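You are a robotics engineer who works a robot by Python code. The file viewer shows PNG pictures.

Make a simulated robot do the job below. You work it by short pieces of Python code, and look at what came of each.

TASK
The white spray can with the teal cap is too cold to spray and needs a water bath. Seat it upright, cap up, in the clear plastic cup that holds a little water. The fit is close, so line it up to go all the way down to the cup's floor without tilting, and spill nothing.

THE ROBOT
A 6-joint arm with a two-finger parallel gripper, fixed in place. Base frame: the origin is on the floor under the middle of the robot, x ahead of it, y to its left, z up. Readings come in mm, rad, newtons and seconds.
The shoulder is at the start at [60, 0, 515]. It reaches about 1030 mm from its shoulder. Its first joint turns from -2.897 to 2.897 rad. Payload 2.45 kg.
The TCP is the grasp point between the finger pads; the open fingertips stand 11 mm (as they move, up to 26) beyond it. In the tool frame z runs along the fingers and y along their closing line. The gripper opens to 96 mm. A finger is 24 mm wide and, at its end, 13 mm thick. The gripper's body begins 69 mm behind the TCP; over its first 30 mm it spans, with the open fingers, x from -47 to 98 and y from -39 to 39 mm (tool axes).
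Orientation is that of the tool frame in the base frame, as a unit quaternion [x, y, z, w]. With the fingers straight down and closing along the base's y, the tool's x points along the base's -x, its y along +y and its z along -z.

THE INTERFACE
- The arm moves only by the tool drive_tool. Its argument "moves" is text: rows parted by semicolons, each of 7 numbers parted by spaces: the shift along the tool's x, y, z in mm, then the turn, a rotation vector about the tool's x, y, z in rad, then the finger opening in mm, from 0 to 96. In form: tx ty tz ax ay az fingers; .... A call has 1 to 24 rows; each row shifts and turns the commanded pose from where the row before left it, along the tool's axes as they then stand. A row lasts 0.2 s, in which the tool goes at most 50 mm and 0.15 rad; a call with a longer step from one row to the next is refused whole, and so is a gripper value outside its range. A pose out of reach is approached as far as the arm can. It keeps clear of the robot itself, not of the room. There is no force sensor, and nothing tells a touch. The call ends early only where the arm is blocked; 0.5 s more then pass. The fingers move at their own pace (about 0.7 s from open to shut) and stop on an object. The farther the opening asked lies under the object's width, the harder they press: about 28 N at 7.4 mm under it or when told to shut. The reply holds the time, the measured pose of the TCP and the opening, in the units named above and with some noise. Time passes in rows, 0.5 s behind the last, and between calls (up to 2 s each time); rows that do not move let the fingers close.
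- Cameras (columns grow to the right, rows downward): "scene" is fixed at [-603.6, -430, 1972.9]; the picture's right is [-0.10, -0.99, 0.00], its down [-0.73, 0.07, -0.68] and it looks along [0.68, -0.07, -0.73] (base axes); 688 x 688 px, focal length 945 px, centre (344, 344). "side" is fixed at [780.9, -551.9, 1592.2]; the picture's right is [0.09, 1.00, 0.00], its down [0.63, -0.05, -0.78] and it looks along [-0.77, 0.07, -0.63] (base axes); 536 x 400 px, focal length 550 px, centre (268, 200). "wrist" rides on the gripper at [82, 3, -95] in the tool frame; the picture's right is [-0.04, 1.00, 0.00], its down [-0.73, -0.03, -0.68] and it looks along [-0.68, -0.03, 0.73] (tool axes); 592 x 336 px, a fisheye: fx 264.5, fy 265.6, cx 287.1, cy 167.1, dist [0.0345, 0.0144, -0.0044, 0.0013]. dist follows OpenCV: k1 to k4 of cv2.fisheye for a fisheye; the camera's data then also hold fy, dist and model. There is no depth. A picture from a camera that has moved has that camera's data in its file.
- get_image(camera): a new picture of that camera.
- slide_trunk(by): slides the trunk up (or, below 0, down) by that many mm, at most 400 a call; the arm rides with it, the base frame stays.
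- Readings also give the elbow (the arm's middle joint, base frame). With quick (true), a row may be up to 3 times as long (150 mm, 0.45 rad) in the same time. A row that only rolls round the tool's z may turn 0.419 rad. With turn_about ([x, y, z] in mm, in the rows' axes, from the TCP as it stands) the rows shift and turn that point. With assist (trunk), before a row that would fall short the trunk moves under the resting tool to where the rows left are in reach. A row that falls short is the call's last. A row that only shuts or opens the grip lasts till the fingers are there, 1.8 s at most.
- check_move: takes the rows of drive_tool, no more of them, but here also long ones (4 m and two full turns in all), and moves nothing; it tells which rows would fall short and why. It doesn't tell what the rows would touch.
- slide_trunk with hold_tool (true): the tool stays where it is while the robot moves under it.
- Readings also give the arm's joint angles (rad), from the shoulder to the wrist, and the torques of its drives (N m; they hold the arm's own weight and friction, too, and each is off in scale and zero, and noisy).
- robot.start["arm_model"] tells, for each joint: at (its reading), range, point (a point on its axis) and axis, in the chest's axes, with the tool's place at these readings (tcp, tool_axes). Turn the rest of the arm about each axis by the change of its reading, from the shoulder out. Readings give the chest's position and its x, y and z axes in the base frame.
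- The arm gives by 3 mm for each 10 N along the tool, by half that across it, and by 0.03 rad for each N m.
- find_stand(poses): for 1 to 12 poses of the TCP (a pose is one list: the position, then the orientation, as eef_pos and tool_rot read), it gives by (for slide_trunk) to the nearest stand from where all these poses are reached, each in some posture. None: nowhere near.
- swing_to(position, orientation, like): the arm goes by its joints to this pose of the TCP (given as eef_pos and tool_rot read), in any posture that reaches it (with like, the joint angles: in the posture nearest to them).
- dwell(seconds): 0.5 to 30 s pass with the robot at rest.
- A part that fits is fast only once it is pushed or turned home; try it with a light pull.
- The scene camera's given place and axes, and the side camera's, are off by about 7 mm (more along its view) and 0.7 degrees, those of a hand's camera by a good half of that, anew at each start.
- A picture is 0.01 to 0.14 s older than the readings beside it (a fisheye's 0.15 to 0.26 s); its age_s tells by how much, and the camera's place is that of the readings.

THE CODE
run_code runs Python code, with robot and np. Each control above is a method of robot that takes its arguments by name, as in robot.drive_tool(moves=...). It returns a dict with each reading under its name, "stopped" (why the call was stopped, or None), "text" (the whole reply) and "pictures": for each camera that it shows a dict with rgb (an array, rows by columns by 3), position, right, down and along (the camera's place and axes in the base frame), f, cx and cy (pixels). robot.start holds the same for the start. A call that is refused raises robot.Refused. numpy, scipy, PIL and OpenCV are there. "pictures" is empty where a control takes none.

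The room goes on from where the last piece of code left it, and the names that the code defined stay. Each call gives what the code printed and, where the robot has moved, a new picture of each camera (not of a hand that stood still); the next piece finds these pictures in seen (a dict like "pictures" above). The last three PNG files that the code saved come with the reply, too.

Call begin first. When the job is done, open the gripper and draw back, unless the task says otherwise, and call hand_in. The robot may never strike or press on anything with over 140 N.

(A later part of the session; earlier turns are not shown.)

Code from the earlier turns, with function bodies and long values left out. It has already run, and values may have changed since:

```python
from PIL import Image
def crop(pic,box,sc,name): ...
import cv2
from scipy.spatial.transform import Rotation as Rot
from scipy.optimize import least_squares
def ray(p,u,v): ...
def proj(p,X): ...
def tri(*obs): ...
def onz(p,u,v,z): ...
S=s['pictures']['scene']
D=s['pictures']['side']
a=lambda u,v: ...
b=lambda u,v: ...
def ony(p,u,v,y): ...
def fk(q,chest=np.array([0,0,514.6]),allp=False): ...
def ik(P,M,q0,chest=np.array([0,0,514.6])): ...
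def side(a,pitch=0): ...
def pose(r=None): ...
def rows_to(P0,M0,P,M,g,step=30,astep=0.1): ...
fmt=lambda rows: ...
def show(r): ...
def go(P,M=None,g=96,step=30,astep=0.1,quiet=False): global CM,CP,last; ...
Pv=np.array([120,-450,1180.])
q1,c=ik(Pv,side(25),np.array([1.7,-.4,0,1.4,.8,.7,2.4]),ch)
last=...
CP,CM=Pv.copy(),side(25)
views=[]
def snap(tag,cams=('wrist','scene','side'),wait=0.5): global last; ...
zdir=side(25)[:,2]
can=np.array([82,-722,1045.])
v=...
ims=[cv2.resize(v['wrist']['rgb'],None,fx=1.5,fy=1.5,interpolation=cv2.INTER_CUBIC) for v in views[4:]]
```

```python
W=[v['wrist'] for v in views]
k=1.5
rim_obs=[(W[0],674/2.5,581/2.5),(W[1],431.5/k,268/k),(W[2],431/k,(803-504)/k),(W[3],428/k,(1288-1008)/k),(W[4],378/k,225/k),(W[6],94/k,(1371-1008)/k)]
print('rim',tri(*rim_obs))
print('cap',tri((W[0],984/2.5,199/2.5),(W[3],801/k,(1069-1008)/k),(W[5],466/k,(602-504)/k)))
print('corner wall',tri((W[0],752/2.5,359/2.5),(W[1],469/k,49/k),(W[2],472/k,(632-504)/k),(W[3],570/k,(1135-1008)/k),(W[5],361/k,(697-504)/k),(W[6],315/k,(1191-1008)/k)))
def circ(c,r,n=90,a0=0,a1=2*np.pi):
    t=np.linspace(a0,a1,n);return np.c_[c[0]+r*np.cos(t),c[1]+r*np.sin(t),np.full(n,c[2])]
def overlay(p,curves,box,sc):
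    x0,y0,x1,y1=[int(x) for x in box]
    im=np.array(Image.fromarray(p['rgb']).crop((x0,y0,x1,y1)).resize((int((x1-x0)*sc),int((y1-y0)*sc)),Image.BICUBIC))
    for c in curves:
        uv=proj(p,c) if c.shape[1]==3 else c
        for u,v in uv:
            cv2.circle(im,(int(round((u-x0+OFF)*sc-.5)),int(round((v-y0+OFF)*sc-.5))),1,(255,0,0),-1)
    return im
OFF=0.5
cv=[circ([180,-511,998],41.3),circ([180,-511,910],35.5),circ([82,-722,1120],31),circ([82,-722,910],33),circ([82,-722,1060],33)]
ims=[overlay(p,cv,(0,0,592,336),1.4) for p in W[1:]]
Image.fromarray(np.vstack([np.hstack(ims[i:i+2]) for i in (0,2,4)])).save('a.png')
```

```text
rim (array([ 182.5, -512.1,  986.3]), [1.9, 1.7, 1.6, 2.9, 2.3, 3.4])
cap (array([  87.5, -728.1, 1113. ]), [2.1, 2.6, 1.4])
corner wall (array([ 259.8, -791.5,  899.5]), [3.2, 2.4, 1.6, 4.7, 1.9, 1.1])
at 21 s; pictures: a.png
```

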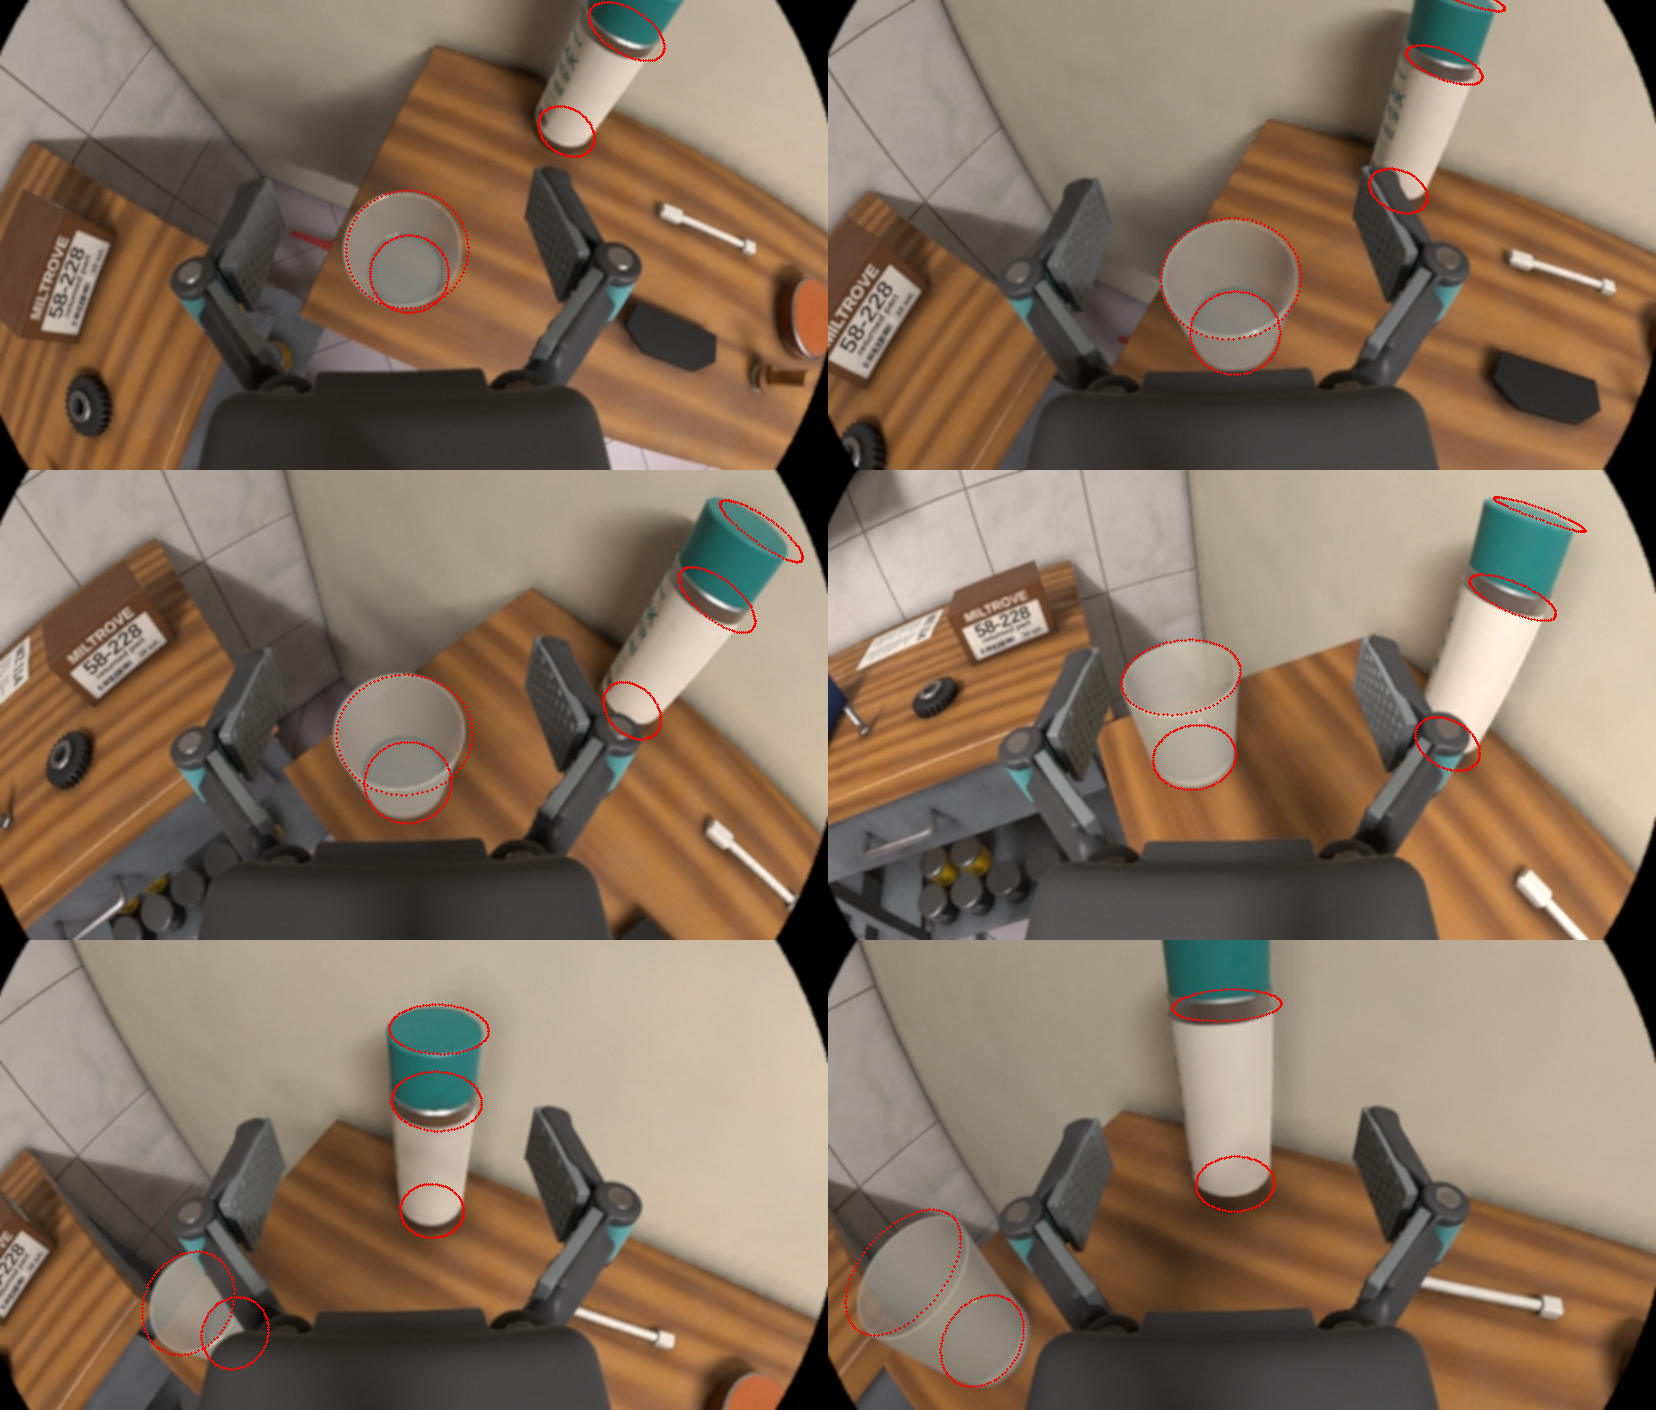

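```python
from scipy.ndimage import map_coordinates, gaussian_filter, gaussian_filter1d
def cam_adj(p,d):
    # d: shift (camera axes, mm), rot (camera axes)
    R=np.c_[p['right'],p['down'],p['along']];U,_,Vt=np.linalg.svd(R);R=U@Vt
    q=dict(p);q['position']=np.array(p['position'])+R@d[:3];R2=R@Rot.from_rotvec(d[3:6]).as_matrix()
    q['right'],q['down'],q['along']=R2.T
    return q
def find_edges(p,X,kind,rng=5,mask=None,chan=None):
    uv=proj(p,X);t=np.gradient(uv,axis=0);t/=np.linalg.norm(t,axis=1)[:,None]+1e-9;n=np.c_[-t[:,1],t[:,0]]
    im=p['rgb'].astype(float)
    im=im.mean(2) if chan is None else im@np.array(chan)
    ss=np.arange(-rng-3,rng+3.01,.25);out=[]
    for i in range(len(uv)):
        if not(3<uv[i,0]<im.shape[1]-4 and 3<uv[i,1]<im.shape[0]-4): continue
        if mask is not None and mask[int(uv[i,1]),int(uv[i,0])]: continue
        pr=np.mean([map_coordinates(im,(uv[i]+o*t[i]+ss[:,None]*n[i])[:,::-1].T,order=3,mode='nearest',prefilter=False) for o in(-1,0,1)],0)
        g=-gaussian_filter1d(pr,3,order=2) if kind=='ridge' else np.abs(gaussian_filter1d(pr,2,order=1))
        g[:12]=-1e9;g[-12:]=-1e9;j=g.argmax()
        if j<=12 or j>=len(ss)-13: continue
        dj=0.5*(g[j-1]-g[j+1])/(g[j-1]-2*g[j]+g[j+1])
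        out.append(uv[i]+(ss[j]+dj*.25)*n[i])
    return np.array(out).reshape(-1,2)
gm=np.zeros((336,592),np.uint8)
cv2.fillPoly(gm,[np.array([[168,128],[195,122],[208,160],[188,222],[205,264],[226,262],[350,259],[372,262],[398,215],[372,158],[380,114],[410,116],[436,168],[463,185],[455,215],[412,275],[432,295],[440,336],[138,336],[148,290],[168,272],[124,215],[118,190],[145,178]],np.int32)],1)
def near_arc(p,c,r,half=70,n=30):
    d=np.array(p['position'])-np.array(c);a0=np.arctan2(d[1],d[0]);h=np.radians(half)
    return circ(c,r,n,a0-h,a0+h)
def far_arc(p,c,r,half=70,n=30):
    d=np.array(p['position'])-np.array(c);a0=np.arctan2(d[1],d[0])+np.pi;h=np.radians(half)
    return circ(c,r,n,a0-h,a0+h)
def cdist(p,uv,X):
    q=proj(p,X);A=q[:-1];B=q[1:]-A
    d=uv[:,None]-A[None];tt=np.clip((d*B).sum(2)/(B*B).sum(1),0,1)
    e=d-tt[...,None]*B;j=(e**2).sum(2).argmin(1);i=np.arange(len(uv))
    return np.linalg.norm(e[i,j],axis=1)*np.sign(B[j,0]*d[i,j,1]-B[j,1]*d[i,j,0])
names=['ux','uy','uz','ur','cx','cy','cr','ztop','rcap','zl1','zl0']
G=dict(zip(names,[182.5,-512,988,42,87,-727,33,1113,31.5,1052,913]))
def curve(G,f):
    return {'rim':((G['ux'],G['uy'],G['uz']),G['ur']),'cap':((G['cx'],G['cy'],G['ztop']),G['rcap']),'l1':((G['cx'],G['cy'],G['zl1']),G['cr']),'l0':((G['cx'],G['cy'],G['zl0']),G['cr'])}[f]
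cv=[circ(*curve(G,f)) for f in('rim','cap','l1','l0')]
ims=[overlay(p,cv,(0,0,592,336),1.4) for p in W[1:]]
Image.fromarray(np.vstack([np.hstack(ims[i:i+2]) for i in (0,2,4)])).save('a.png')
```

```text
at 21 s; pictures: a.png
```

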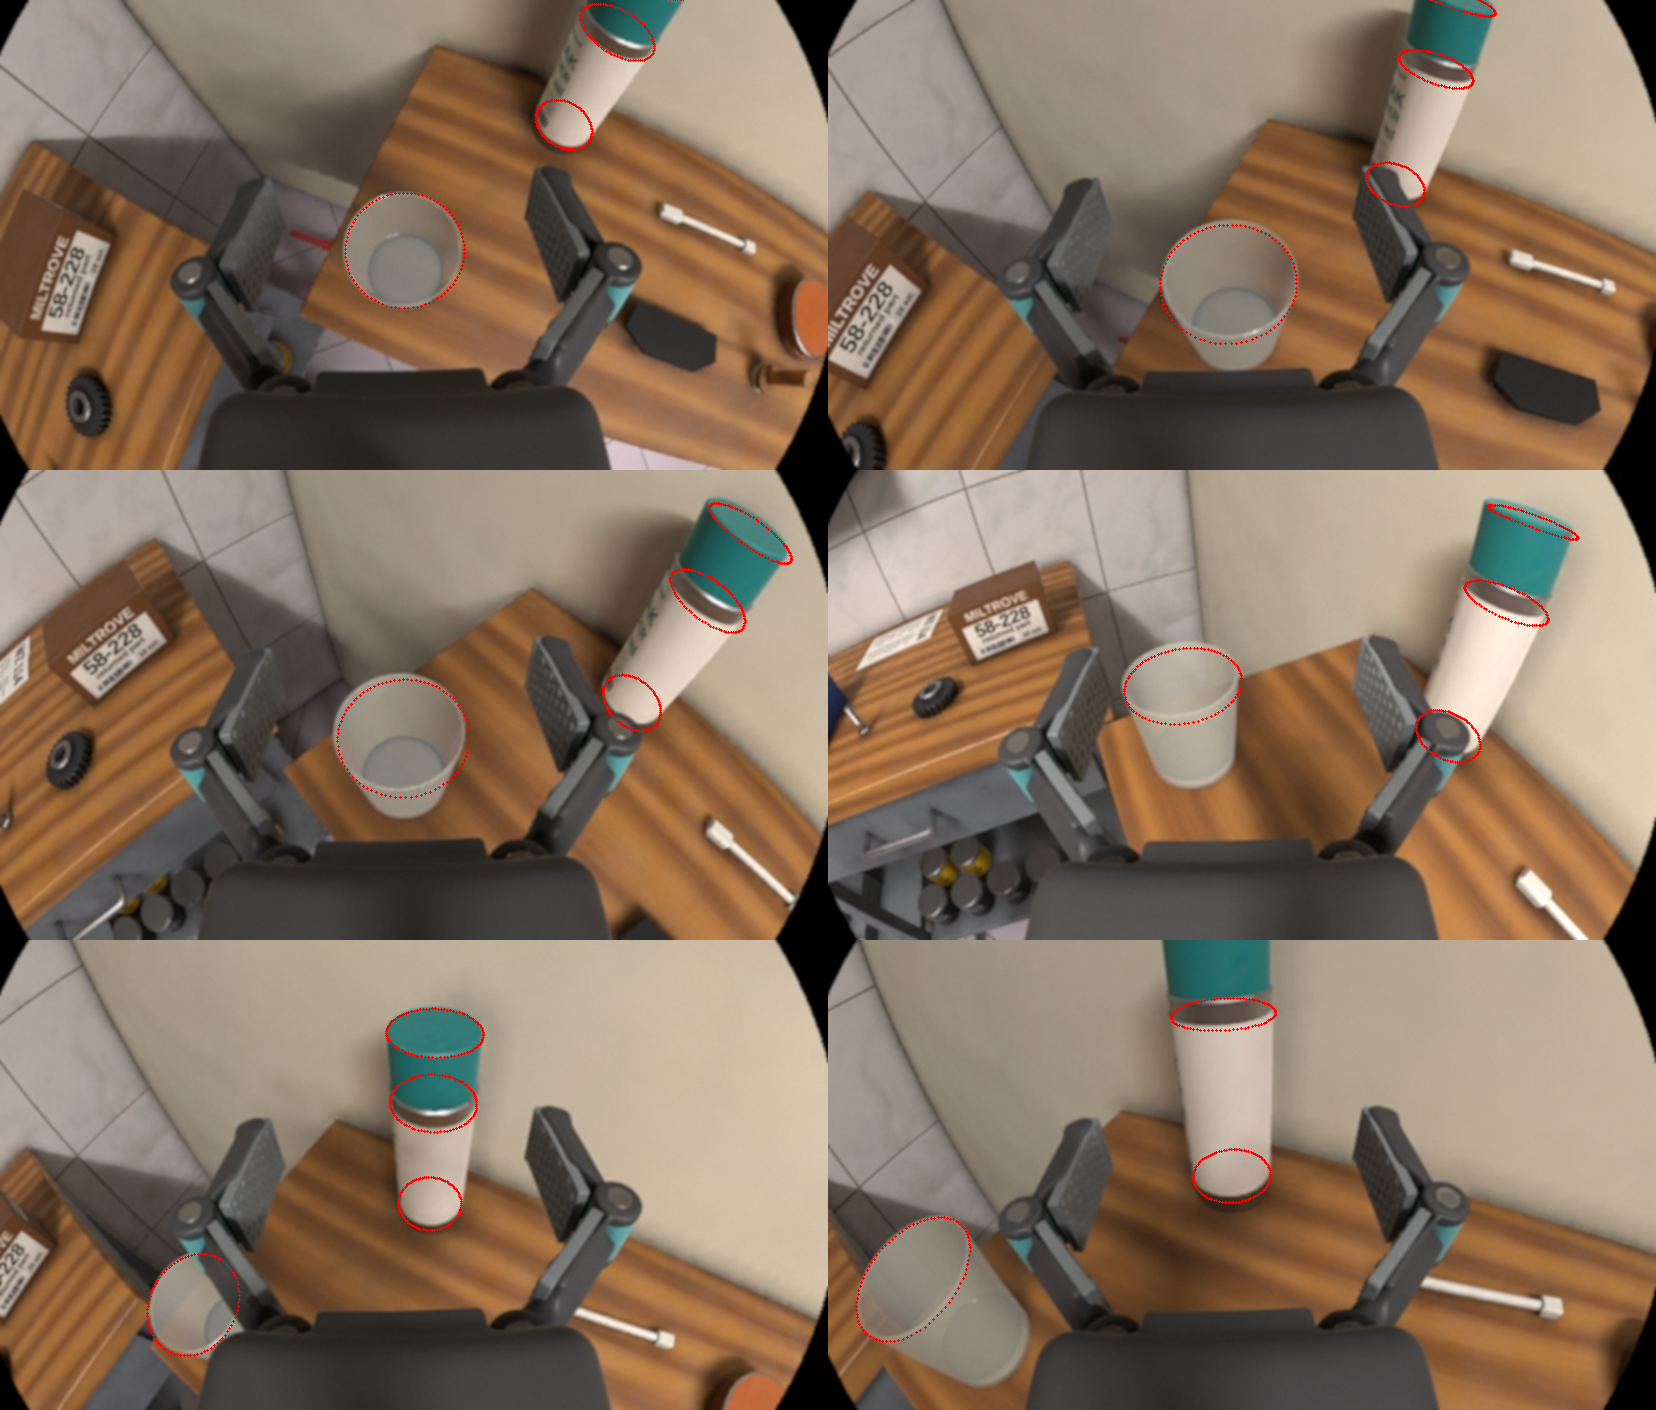

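```python
# averaged fixed-camera pictures
def avgpic(cam,n=4):
    ps=[robot.get_image(camera=cam)['pictures'][cam] for i in range(n)]
    p=dict(ps[0]);p['rgb']=np.mean([q['rgb'] for q in ps],0).round().astype(np.uint8);return p
S0=dict(S);S0['rgb']=np.mean([S['rgb'],views[6]['scene']['rgb']],0).astype(np.uint8) if False else S['rgb']
pics=W+[S,D];ci=[0]*len(W)+[1,2]
pts={'cw':{0:(752/2.5,359/2.5),1:(469/k,49/k),2:(472/k,128/k),3:(570/k,127/k),5:(361/k,193/k),6:(315/k,183/k),8:(84,344)},
     'cf':{1:(323/k,338/k),3:(305/k,318/k),7:(291,415),8:(317.5,327)}}
pts={n:{i:(u-.5,v-.5) for i,(u,v) in d.items()} for n,d in pts.items()}
PX={'cw':[260,-790,903],'cf':[260,-435,903]}
G.update(uz=992,zl1=1056,zl0=918,cx=87.5)
x=np.r_[[G[n] for n in names],np.zeros(18),np.zeros(6*len(W)),np.ravel(list(PX.values()))]
ng=len(names)
def unpack(x):
    G=dict(zip(names,x[:ng]));C=x[ng:ng+18].reshape(3,6);V=x[ng+18:ng+18+6*len(W)].reshape(-1,6);X=x[ng+18+6*len(W):].reshape(-1,3)
    ps=[cam_adj(p,C[ci[i]]+(V[i] if i<len(W) else 0)) for i,p in enumerate(pics)]
    return G,C,V,X,ps
def detect(G,ps,rng):
    E=[]
    for i,p in enumerate(ps):
        m=gm if i<len(W) else None
        E.append((i,'rim',find_edges(p,circ(*curve(G,'rim'),n=60),'ridge',rng,m)))
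        if i not in(1,2,4,6): E.append((i,'cap',find_edges(p,far_arc(p,*curve(G,'cap'),half=85),'step',rng,m,chan=[1,0,0])))
        E.append((i,'l1',find_edges(p,near_arc(p,*curve(G,'l1'),half=55,n=20),'step',min(rng,2.5),m)))
        E.append((i,'l0',find_edges(p,near_arc(p,*curve(G,'l0'),half=60,n=20),'step',rng,m)))
    return [e for e in E if len(e[2])>3]
def res(x,E,detail=False):
    G,C,V,X,ps=unpack(x);r=[]
    for i,f,uv in E:
        d=cdist(ps[i],uv,circ(*curve(G,f),n=121));r.append(d/0.5*0.6)
        if detail: print(i,f,len(d),np.median(d).round(2),np.median(np.abs(d)).round(2))
    for j,(n,d) in enumerate(pts.items()):
        for i,uv in d.items():
            e=proj(ps[i],X[j])[0]-uv;r.append(e/1.0)
            if detail: print(n,i,e.round(1))
    r.append(C[0]/np.r_[[2.5]*3,[.005]*3]);r.append(C[1]/np.r_[5,5,10,[.009]*3]);r.append(C[2]/np.r_[5,5,10,[.009]*3])
    r.append((V/np.r_[[.3]*3,[.0012]*3]).ravel())
    return np.concatenate(r)
sc_=np.r_[np.ones(ng),np.tile([1,1,1,.003,.003,.003],3+len(W)),np.ones(6)]
# first: fixed cameras shifted by hand
Gs,C,V,X,ps=unpack(x)
for j,(i,uv) in enumerate([(7,(290+233/4-.5,360+213/4-.5)),(8,(70+775/4-.5,130+497/4-.5))]):
    e=proj(ps[i],[G['ux'],G['uy'],G['uz']])[0]-uv;print(e)
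    x[ng+6*(j+1)+4]=e[0]/ps[i]['f'];x[ng+6*(j+1)+3]=-e[1]/ps[i]['f']
for rng in (5,4,3,2):
    Gs,C,V,X,ps=unpack(x);E=detect(Gs,ps,rng)
    sol=least_squares(res,x,args=(E,),loss='soft_l1',x_scale=sc_,max_nfev=25);x=sol.x
    Gs,C,V,X,ps=unpack(x);print({n:round(v,1) for n,v in Gs.items()},sol.cost)
print(C.round(4));print(V.round(4));print(X.round(1));res(x,E,True)
cv=[circ(*curve(Gs,f),n=50) for f in('rim','cap','l1','l0')]
ims=[overlay(p,cv,(0,0,592,336),1.4) for p in ps[1:7]]
Image.fromarray(np.vstack([np.hstack(ims[i:i+2]) for i in (0,2,4)])).save('a.png')
Image.fromarray(np.vstack([overlay(ps[7],cv,(300,360,580,540),4),overlay(ps[8],cv,(60,130,340,320),4)])).save('b.png')
```

```text
[-2.71019668  2.50342295]
[-3.16990102  3.80710355]
{'ux': np.float64(183.2), 'uy': np.float64(-506.9), 'uz': np.float64(988.3), 'ur': np.float64(41.0), 'cx': np.float64(87.0), 'cy': np.float64(-721.1), 'cr': np.float64(32.5), 'ztop': np.float64(1112.7), 'rcap': np.float64(30.8), 'zl1': np.float64(1053.6), 'zl0': np.float64(916.8)} 89.6739710384226
{'ux': np.float64(183.3), 'uy': np.float64(-507.0), 'uz': np.float64(988.4), 'ur': np.float64(41.0), 'cx': np.float64(87.1), 'cy': np.float64(-721.2), 'cr': np.float64(32.6), 'ztop': np.float64(1113.0), 'rcap': np.float64(30.6), 'zl1': np.float64(1053.7), 'zl0': np.float64(917.1)} 57.94510837000776
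{'ux': np.float64(183.1), 'uy': np.float64(-507.2), 'uz': np.float64(988.8), 'ur': np.float64(41.0), 'cx': np.float64(86.8), 'cy': np.float64(-721.3), 'cr': np.float64(32.6), 'ztop': np.float64(1113.3), 'rcap': np.float64(30.5), 'zl1': np.float64(1054.1), 'zl0': np.float64(917.4)} 44.32465432949612
{'ux': np.float64(183.2), 'uy': np.float64(-507.2), 'uz': np.float64(988.8), 'ur': np.float64(41.0), 'cx': np.float64(86.9), 'cy': np.float64(-721.3), 'cr': np.float64(32.6), 'ztop': np.float64(1113.3), 'rcap': np.float64(30.5), 'zl1': np.float64(1054.0), 'zl0': np.float64(917.4)} 44.34470971679519
[[-9.3440e-01  3.1485e+00 -2.9557e+00 -6.7000e-03 -5.6000e-03  7.0000e-03]
 [ 8.7480e-01  3.7319e+00 -8.2633e+00 -8.0000e-04 -8.1000e-03 -1.4000e-02]
 [ 1.7100e-01  8.7170e-01 -4.0529e+00 -9.6000e-03  1.0000e-04  3.6000e-03]]
[[-1.0330e-01 -2.7690e-01  2.1590e-01  1.2000e-03 -1.0000e-03  0.0000e+00]
 [ 2.9650e-01 -3.4220e-01 -8.0000e-02  2.0000e-03  3.1000e-03 -3.0000e-04]
 [-1.2148e+00  8.3450e-01 -3.7410e-01 -8.0000e-04 -7.0000e-04 -0.0000e+00]
 [ 7.0700e-01  2.7080e-01  7.6640e-01 -2.1000e-03  6.0000e-04  0.0000e+00]
 [-9.7200e-02  4.9400e-02  8.6800e-02 -3.0000e-04 -4.0000e-04 -4.0000e-04]
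 [-3.4380e-01  4.6600e-02 -2.1820e-01 -4.0000e-04 -1.3000e-03  4.0000e-04]
 [ 2.8800e-01 -1.3210e-01 -8.0300e-02  3.0000e-04  1.1000e-03  5.0000e-04]]
[[ 260.5 -785.7  897.7]
 [ 260.2 -430.8  897.9]]
0 rim 60 -0.05 0.09
0 cap 30 0.04 0.14
0 l1 7 -0.3 0.3
0 l0 19 -0.02 0.03
1 rim 60 -0.04 0.1
1 l1 20 0.03 0.09
1 l0 20 0.0 0.08
2 rim 60 0.02 0.08
2 l1 20 0.05 0.05
3 rim 60 0.06 0.09
3 cap 30 0.14 0.17
3 l1 20 -0.05 0.05
3 l0 6 0.13 0.13
4 rim 60 0.0 0.06
4 l1 20 -0.0 0.12
5 rim 33 -0.02 0.09
5 cap 30 -0.06 0.08
5 l1 20 -0.14 0.14
5 l0 20 -0.04 0.1
6 rim 60 -0.06 0.08
6 l1 20 0.07 0.08
6 l0 20 -0.1 0.15
7 rim 60 -0.0 0.06
7 cap 30 0.1 0.16
7 l1 20 0.06 0.06
7 l0 20 0.08 0.09
8 rim 60 0.02 0.13
8 cap 30 -0.05 0.06
8 l1 20 -0.03 0.06
8 l0 20 -0.01 0.05
cw 0 [-0.2  0.1]
cw 1 [-0.5 -0. ]
cw 2 [ 0.4 -0.2]
cw 3 [ 0.8 -0.6]
cw 5 [0.1 0.2]
cw 6 [ 0.4 -0. ]
cw 8 [0.9 0.5]
cf 1 [-0.7 -1. ]
cf 3 [0.3 1.6]
cf 7 [-0.3 -0.2]
cf 8 [-0.1 -0.2]
at 21 s; pictures: a.png, b.png
```

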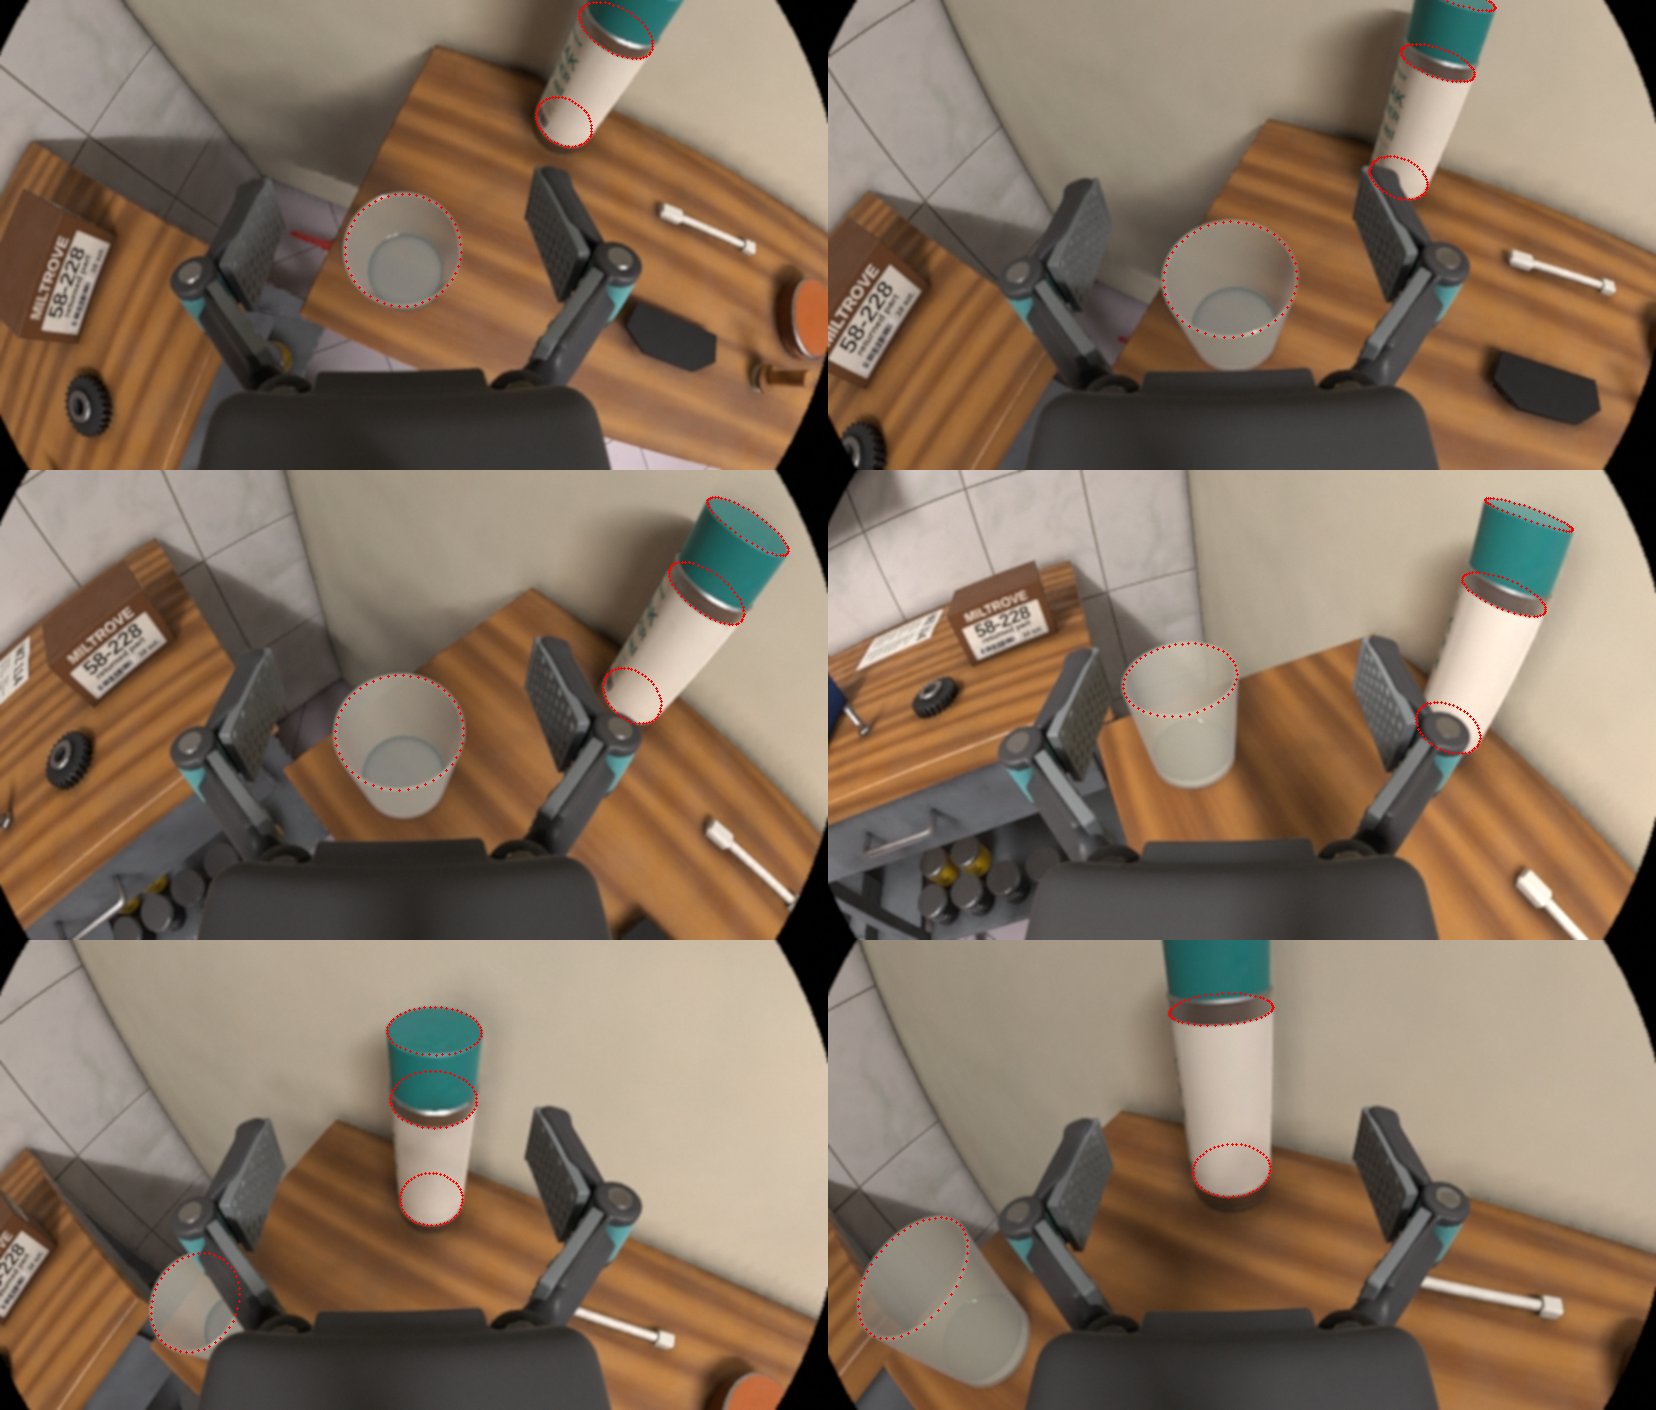

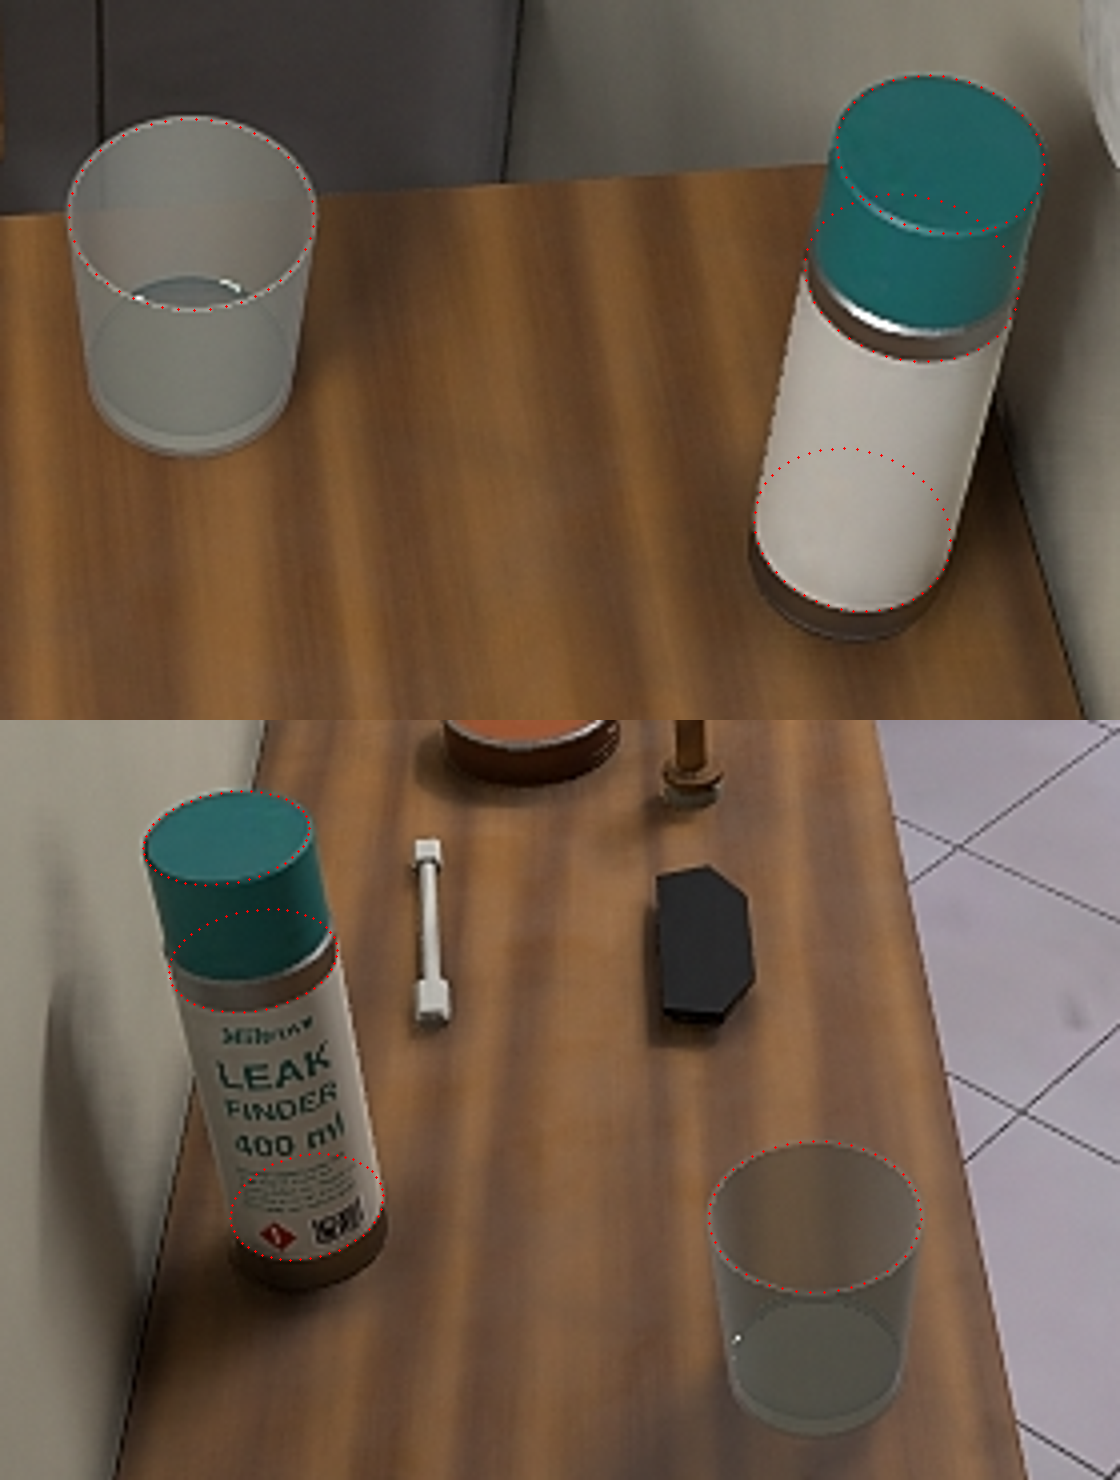

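```python
Gs,C,V,X,ps=unpack(x);G0=dict(Gs);C0=C.copy()
M0=side(25)
def meas(n=3):
    global last
    Ps=[];Ms=[]
    for i in range(n):
        last=robot.dwell(seconds=0.5);p,m=pose();Ps.append(p);Ms.append(m)
    return np.mean(Ps,0),Rot.from_matrix(Ms).mean().as_matrix()
def settle(P,M,g,it=2,gain=0.8):
    for i in range(it):
        p,m=meas(2);e=np.array(P)-p;er=Rot.from_matrix(M@m.T).as_rotvec()
        print('  off',e.round(2),er.round(4))
        if np.abs(e).max()<0.4 and np.abs(er).max()<0.002: return
        go(CP+gain*e,Rot.from_rotvec(gain*er).as_matrix()@CM,g,quiet=True)
    p,m=meas(2);print('  off',(np.array(P)-p).round(2),Rot.from_matrix(M@m.T).as_rotvec().round(4))
Pg=np.array([G0['cx'],G0['cy'],1036.])
go(Pg-zdir*60,M0,step=20)
settle(Pg-zdir*60,M0,96)
v=snap('pre')
cv=[circ(*curve(G0,f),n=50) for f in('rim','cap','l1','l0')]
Image.fromarray(overlay(cam_adj(v['wrist'],C0[0]),cv,(0,0,592,336),2.2)).save('a.png')
```

```text
{'t': 22.0, 'eef_pos': [61.2, -667.1, 1035.2], 'tool_rot': [0.596, -0.38, 0.597, 0.38], 'gripper_width': 95.8, 'joint angles': [1.766, 0.162, 0.0, 1.204, 1.3, 0.656, 1.909], 'joint torques': [-0.52, -17.0, 0.14, -11.87, 0.97, -0.56, 0.03], 'chest position': [-0.4, -0.6, 514.6], 'stopped': None}
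 err [-0.3 -0.1 -0.8] [-0.0008 -0.0012  0.    ]
  off [ 0.3  -0.01  1.  ] [0.0004 0.0006 0.0015]
  off [-0.5  -0.51 -1.4 ] [0.0002 0.0016 0.0025]
  off [1.7  1.04 0.5 ] [0.0003 0.0031 0.0019]
at 26 s; pictures: scene, wrist, side, a.png
```

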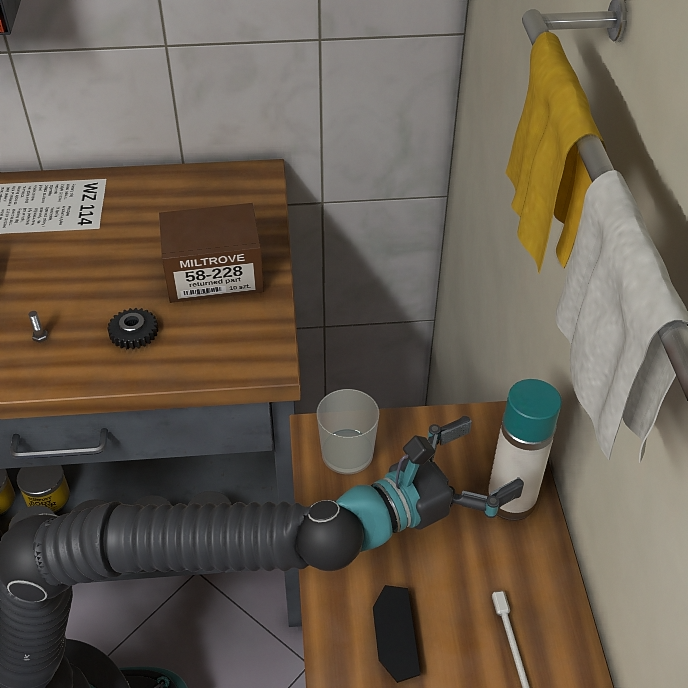

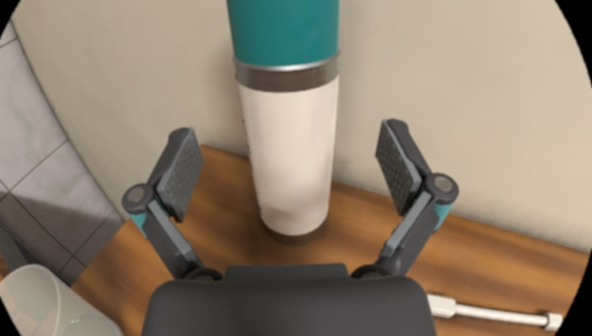

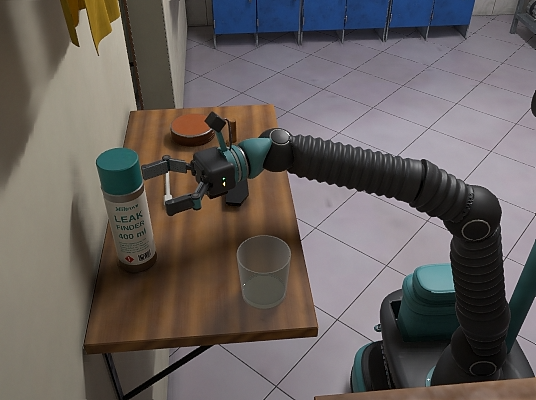

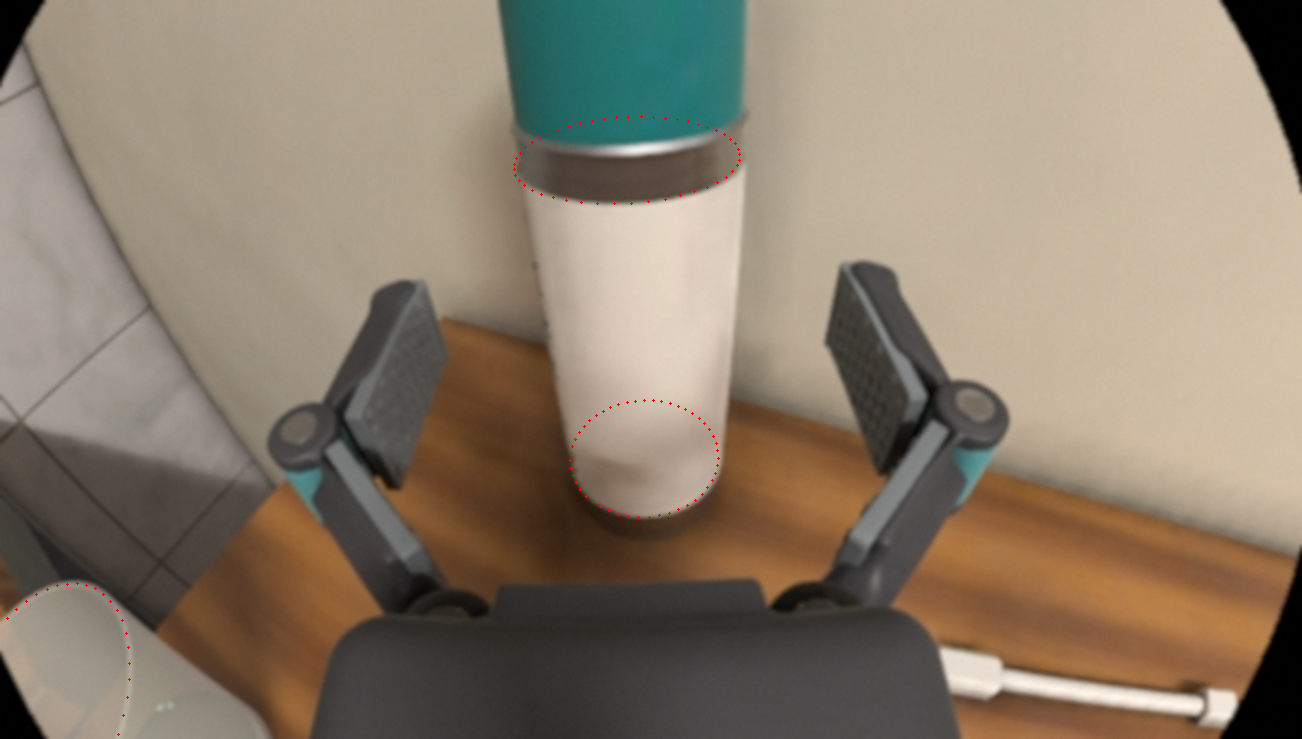

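```python
print((CP-(Pg-zdir*60)).round(2))
go(Pg,M0,step=10)
v=snap('at');print(v['P']-Pg)
Image.fromarray(overlay(cam_adj(v['wrist'],C0[0]),cv,(0,0,592,336),2.2)).save('a.png')
crop(v['scene'],(380,340,620,560),4,'b.png')
```

```text
[-0.17 -0.41 -0.32]
{'t': 28.0, 'eef_pos': [86.8, -722.0, 1035.6], 'tool_rot': [0.596, -0.381, 0.596, 0.379], 'gripper_width': 95.8, 'joint angles': [1.698, 0.307, 0.0, 1.004, 1.183, 0.613, 2.035], 'joint torques': [-0.22, -20.81, 0.13, -11.75, 0.92, -0.78, -0.02], 'chest position': [-0.4, -0.6, 514.6], 'stopped': None}
 err [-0.1 -0.7 -0.4] [ 0.0024 -0.0015 -0.0007]
[-0.25382183 -0.3649618  -0.2       ]
at 29 s; pictures: scene, wrist, side, a.png, b.png
```

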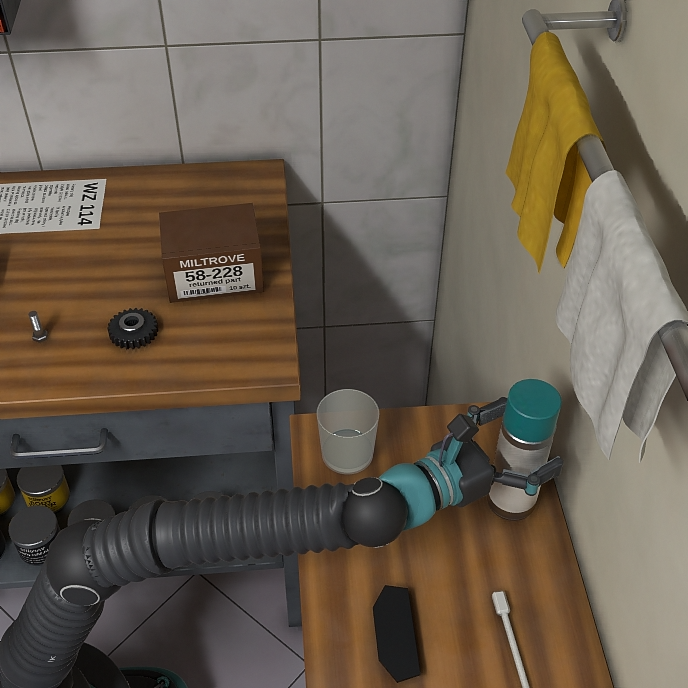

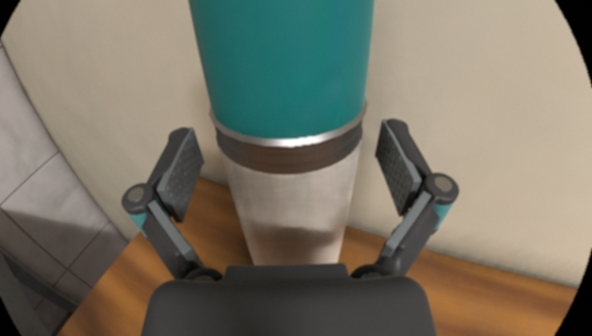

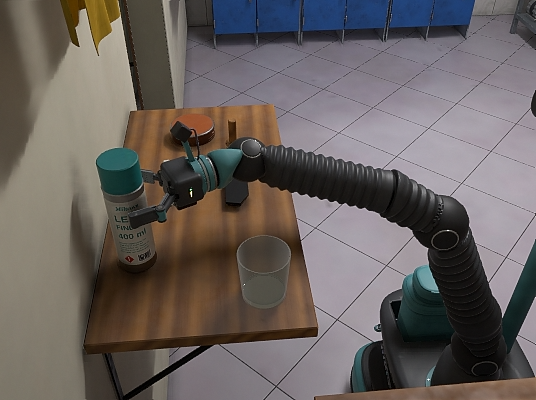

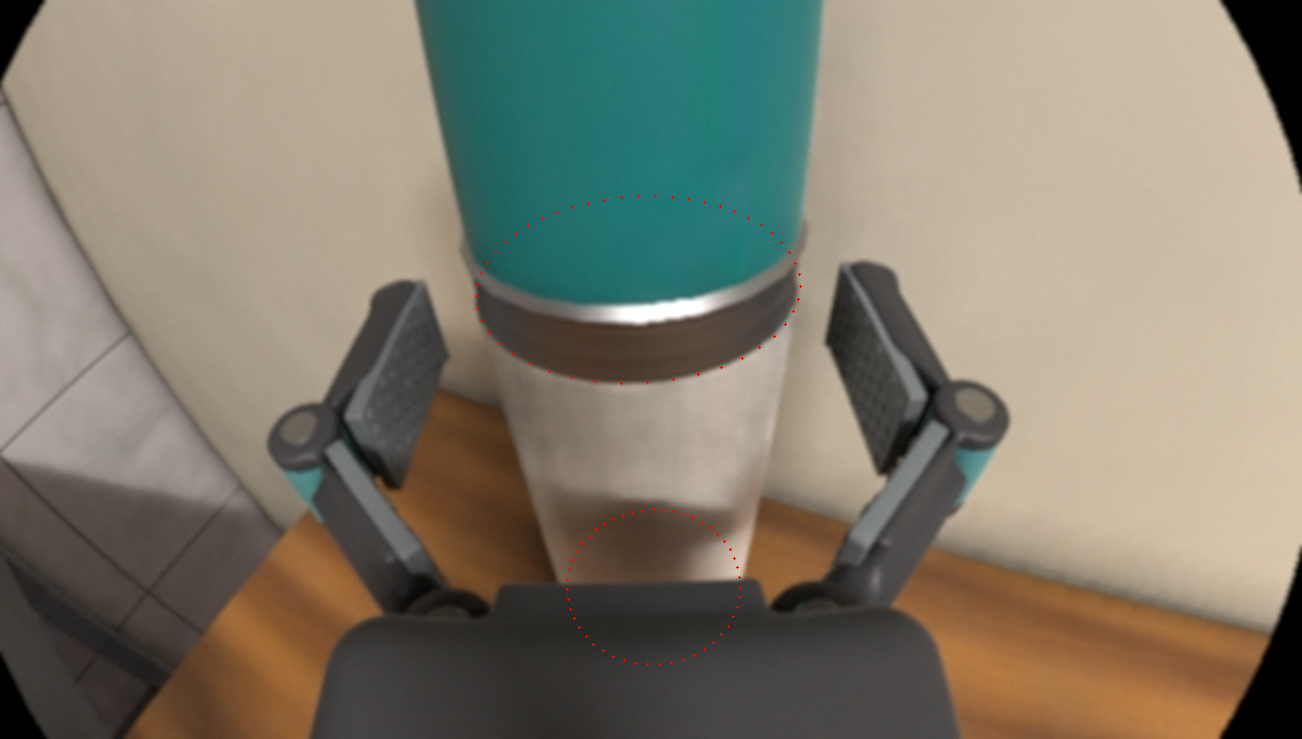

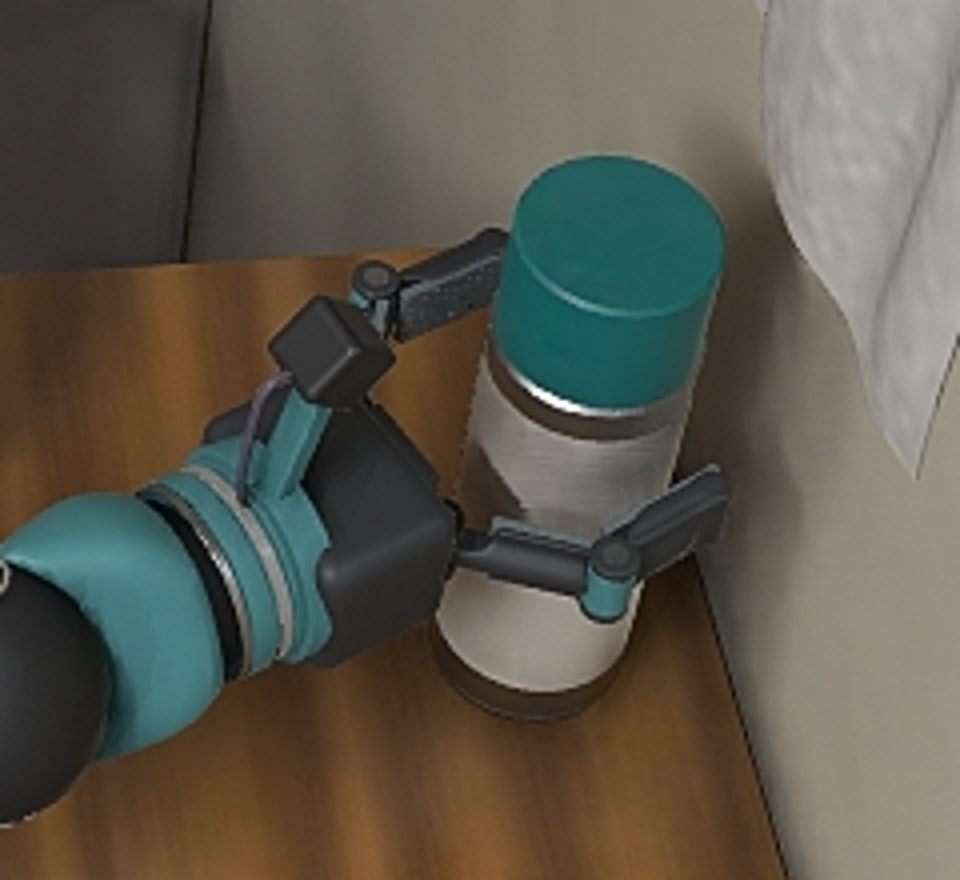

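```python
last=robot.drive_tool(moves='; '.join('0 0 0 0 0 0 %g'%g for g in (85,77,72,68,64,60,54,54,54)));show(last)
v=snap('grip');print(v['P']-Pg,last['gripper_width'])
Image.fromarray(overlay(cam_adj(v['wrist'],C0[0]),cv,(0,0,592,336),2.2)).save('a.png')
Image.fromarray(np.hstack([overlay(cam_adj(v['scene'],C0[1]),cv,(420,360,600,540),4),overlay(cam_adj(v['side'],C0[2]),cv,(60,110,240,290),4)])).save('b.png')
```

```text
{'t': 31.7, 'eef_pos': [84.6, -721.6, 1035.5], 'tool_rot': [0.595, -0.382, 0.596, 0.38], 'gripper_width': 64.4, 'joint angles': [1.7, 0.305, 0.0, 1.007, 1.185, 0.613, 2.035], 'joint torques': [-0.68, -19.87, 0.18, -11.48, 0.74, -0.52, -0.07], 'chest position': [-0.4, -0.6, 514.6], 'stopped': None}
[-2.25382183 -0.2649618  -0.5       ] 64.4
at 32 s; pictures: scene, wrist, side, a.png, b.png
```

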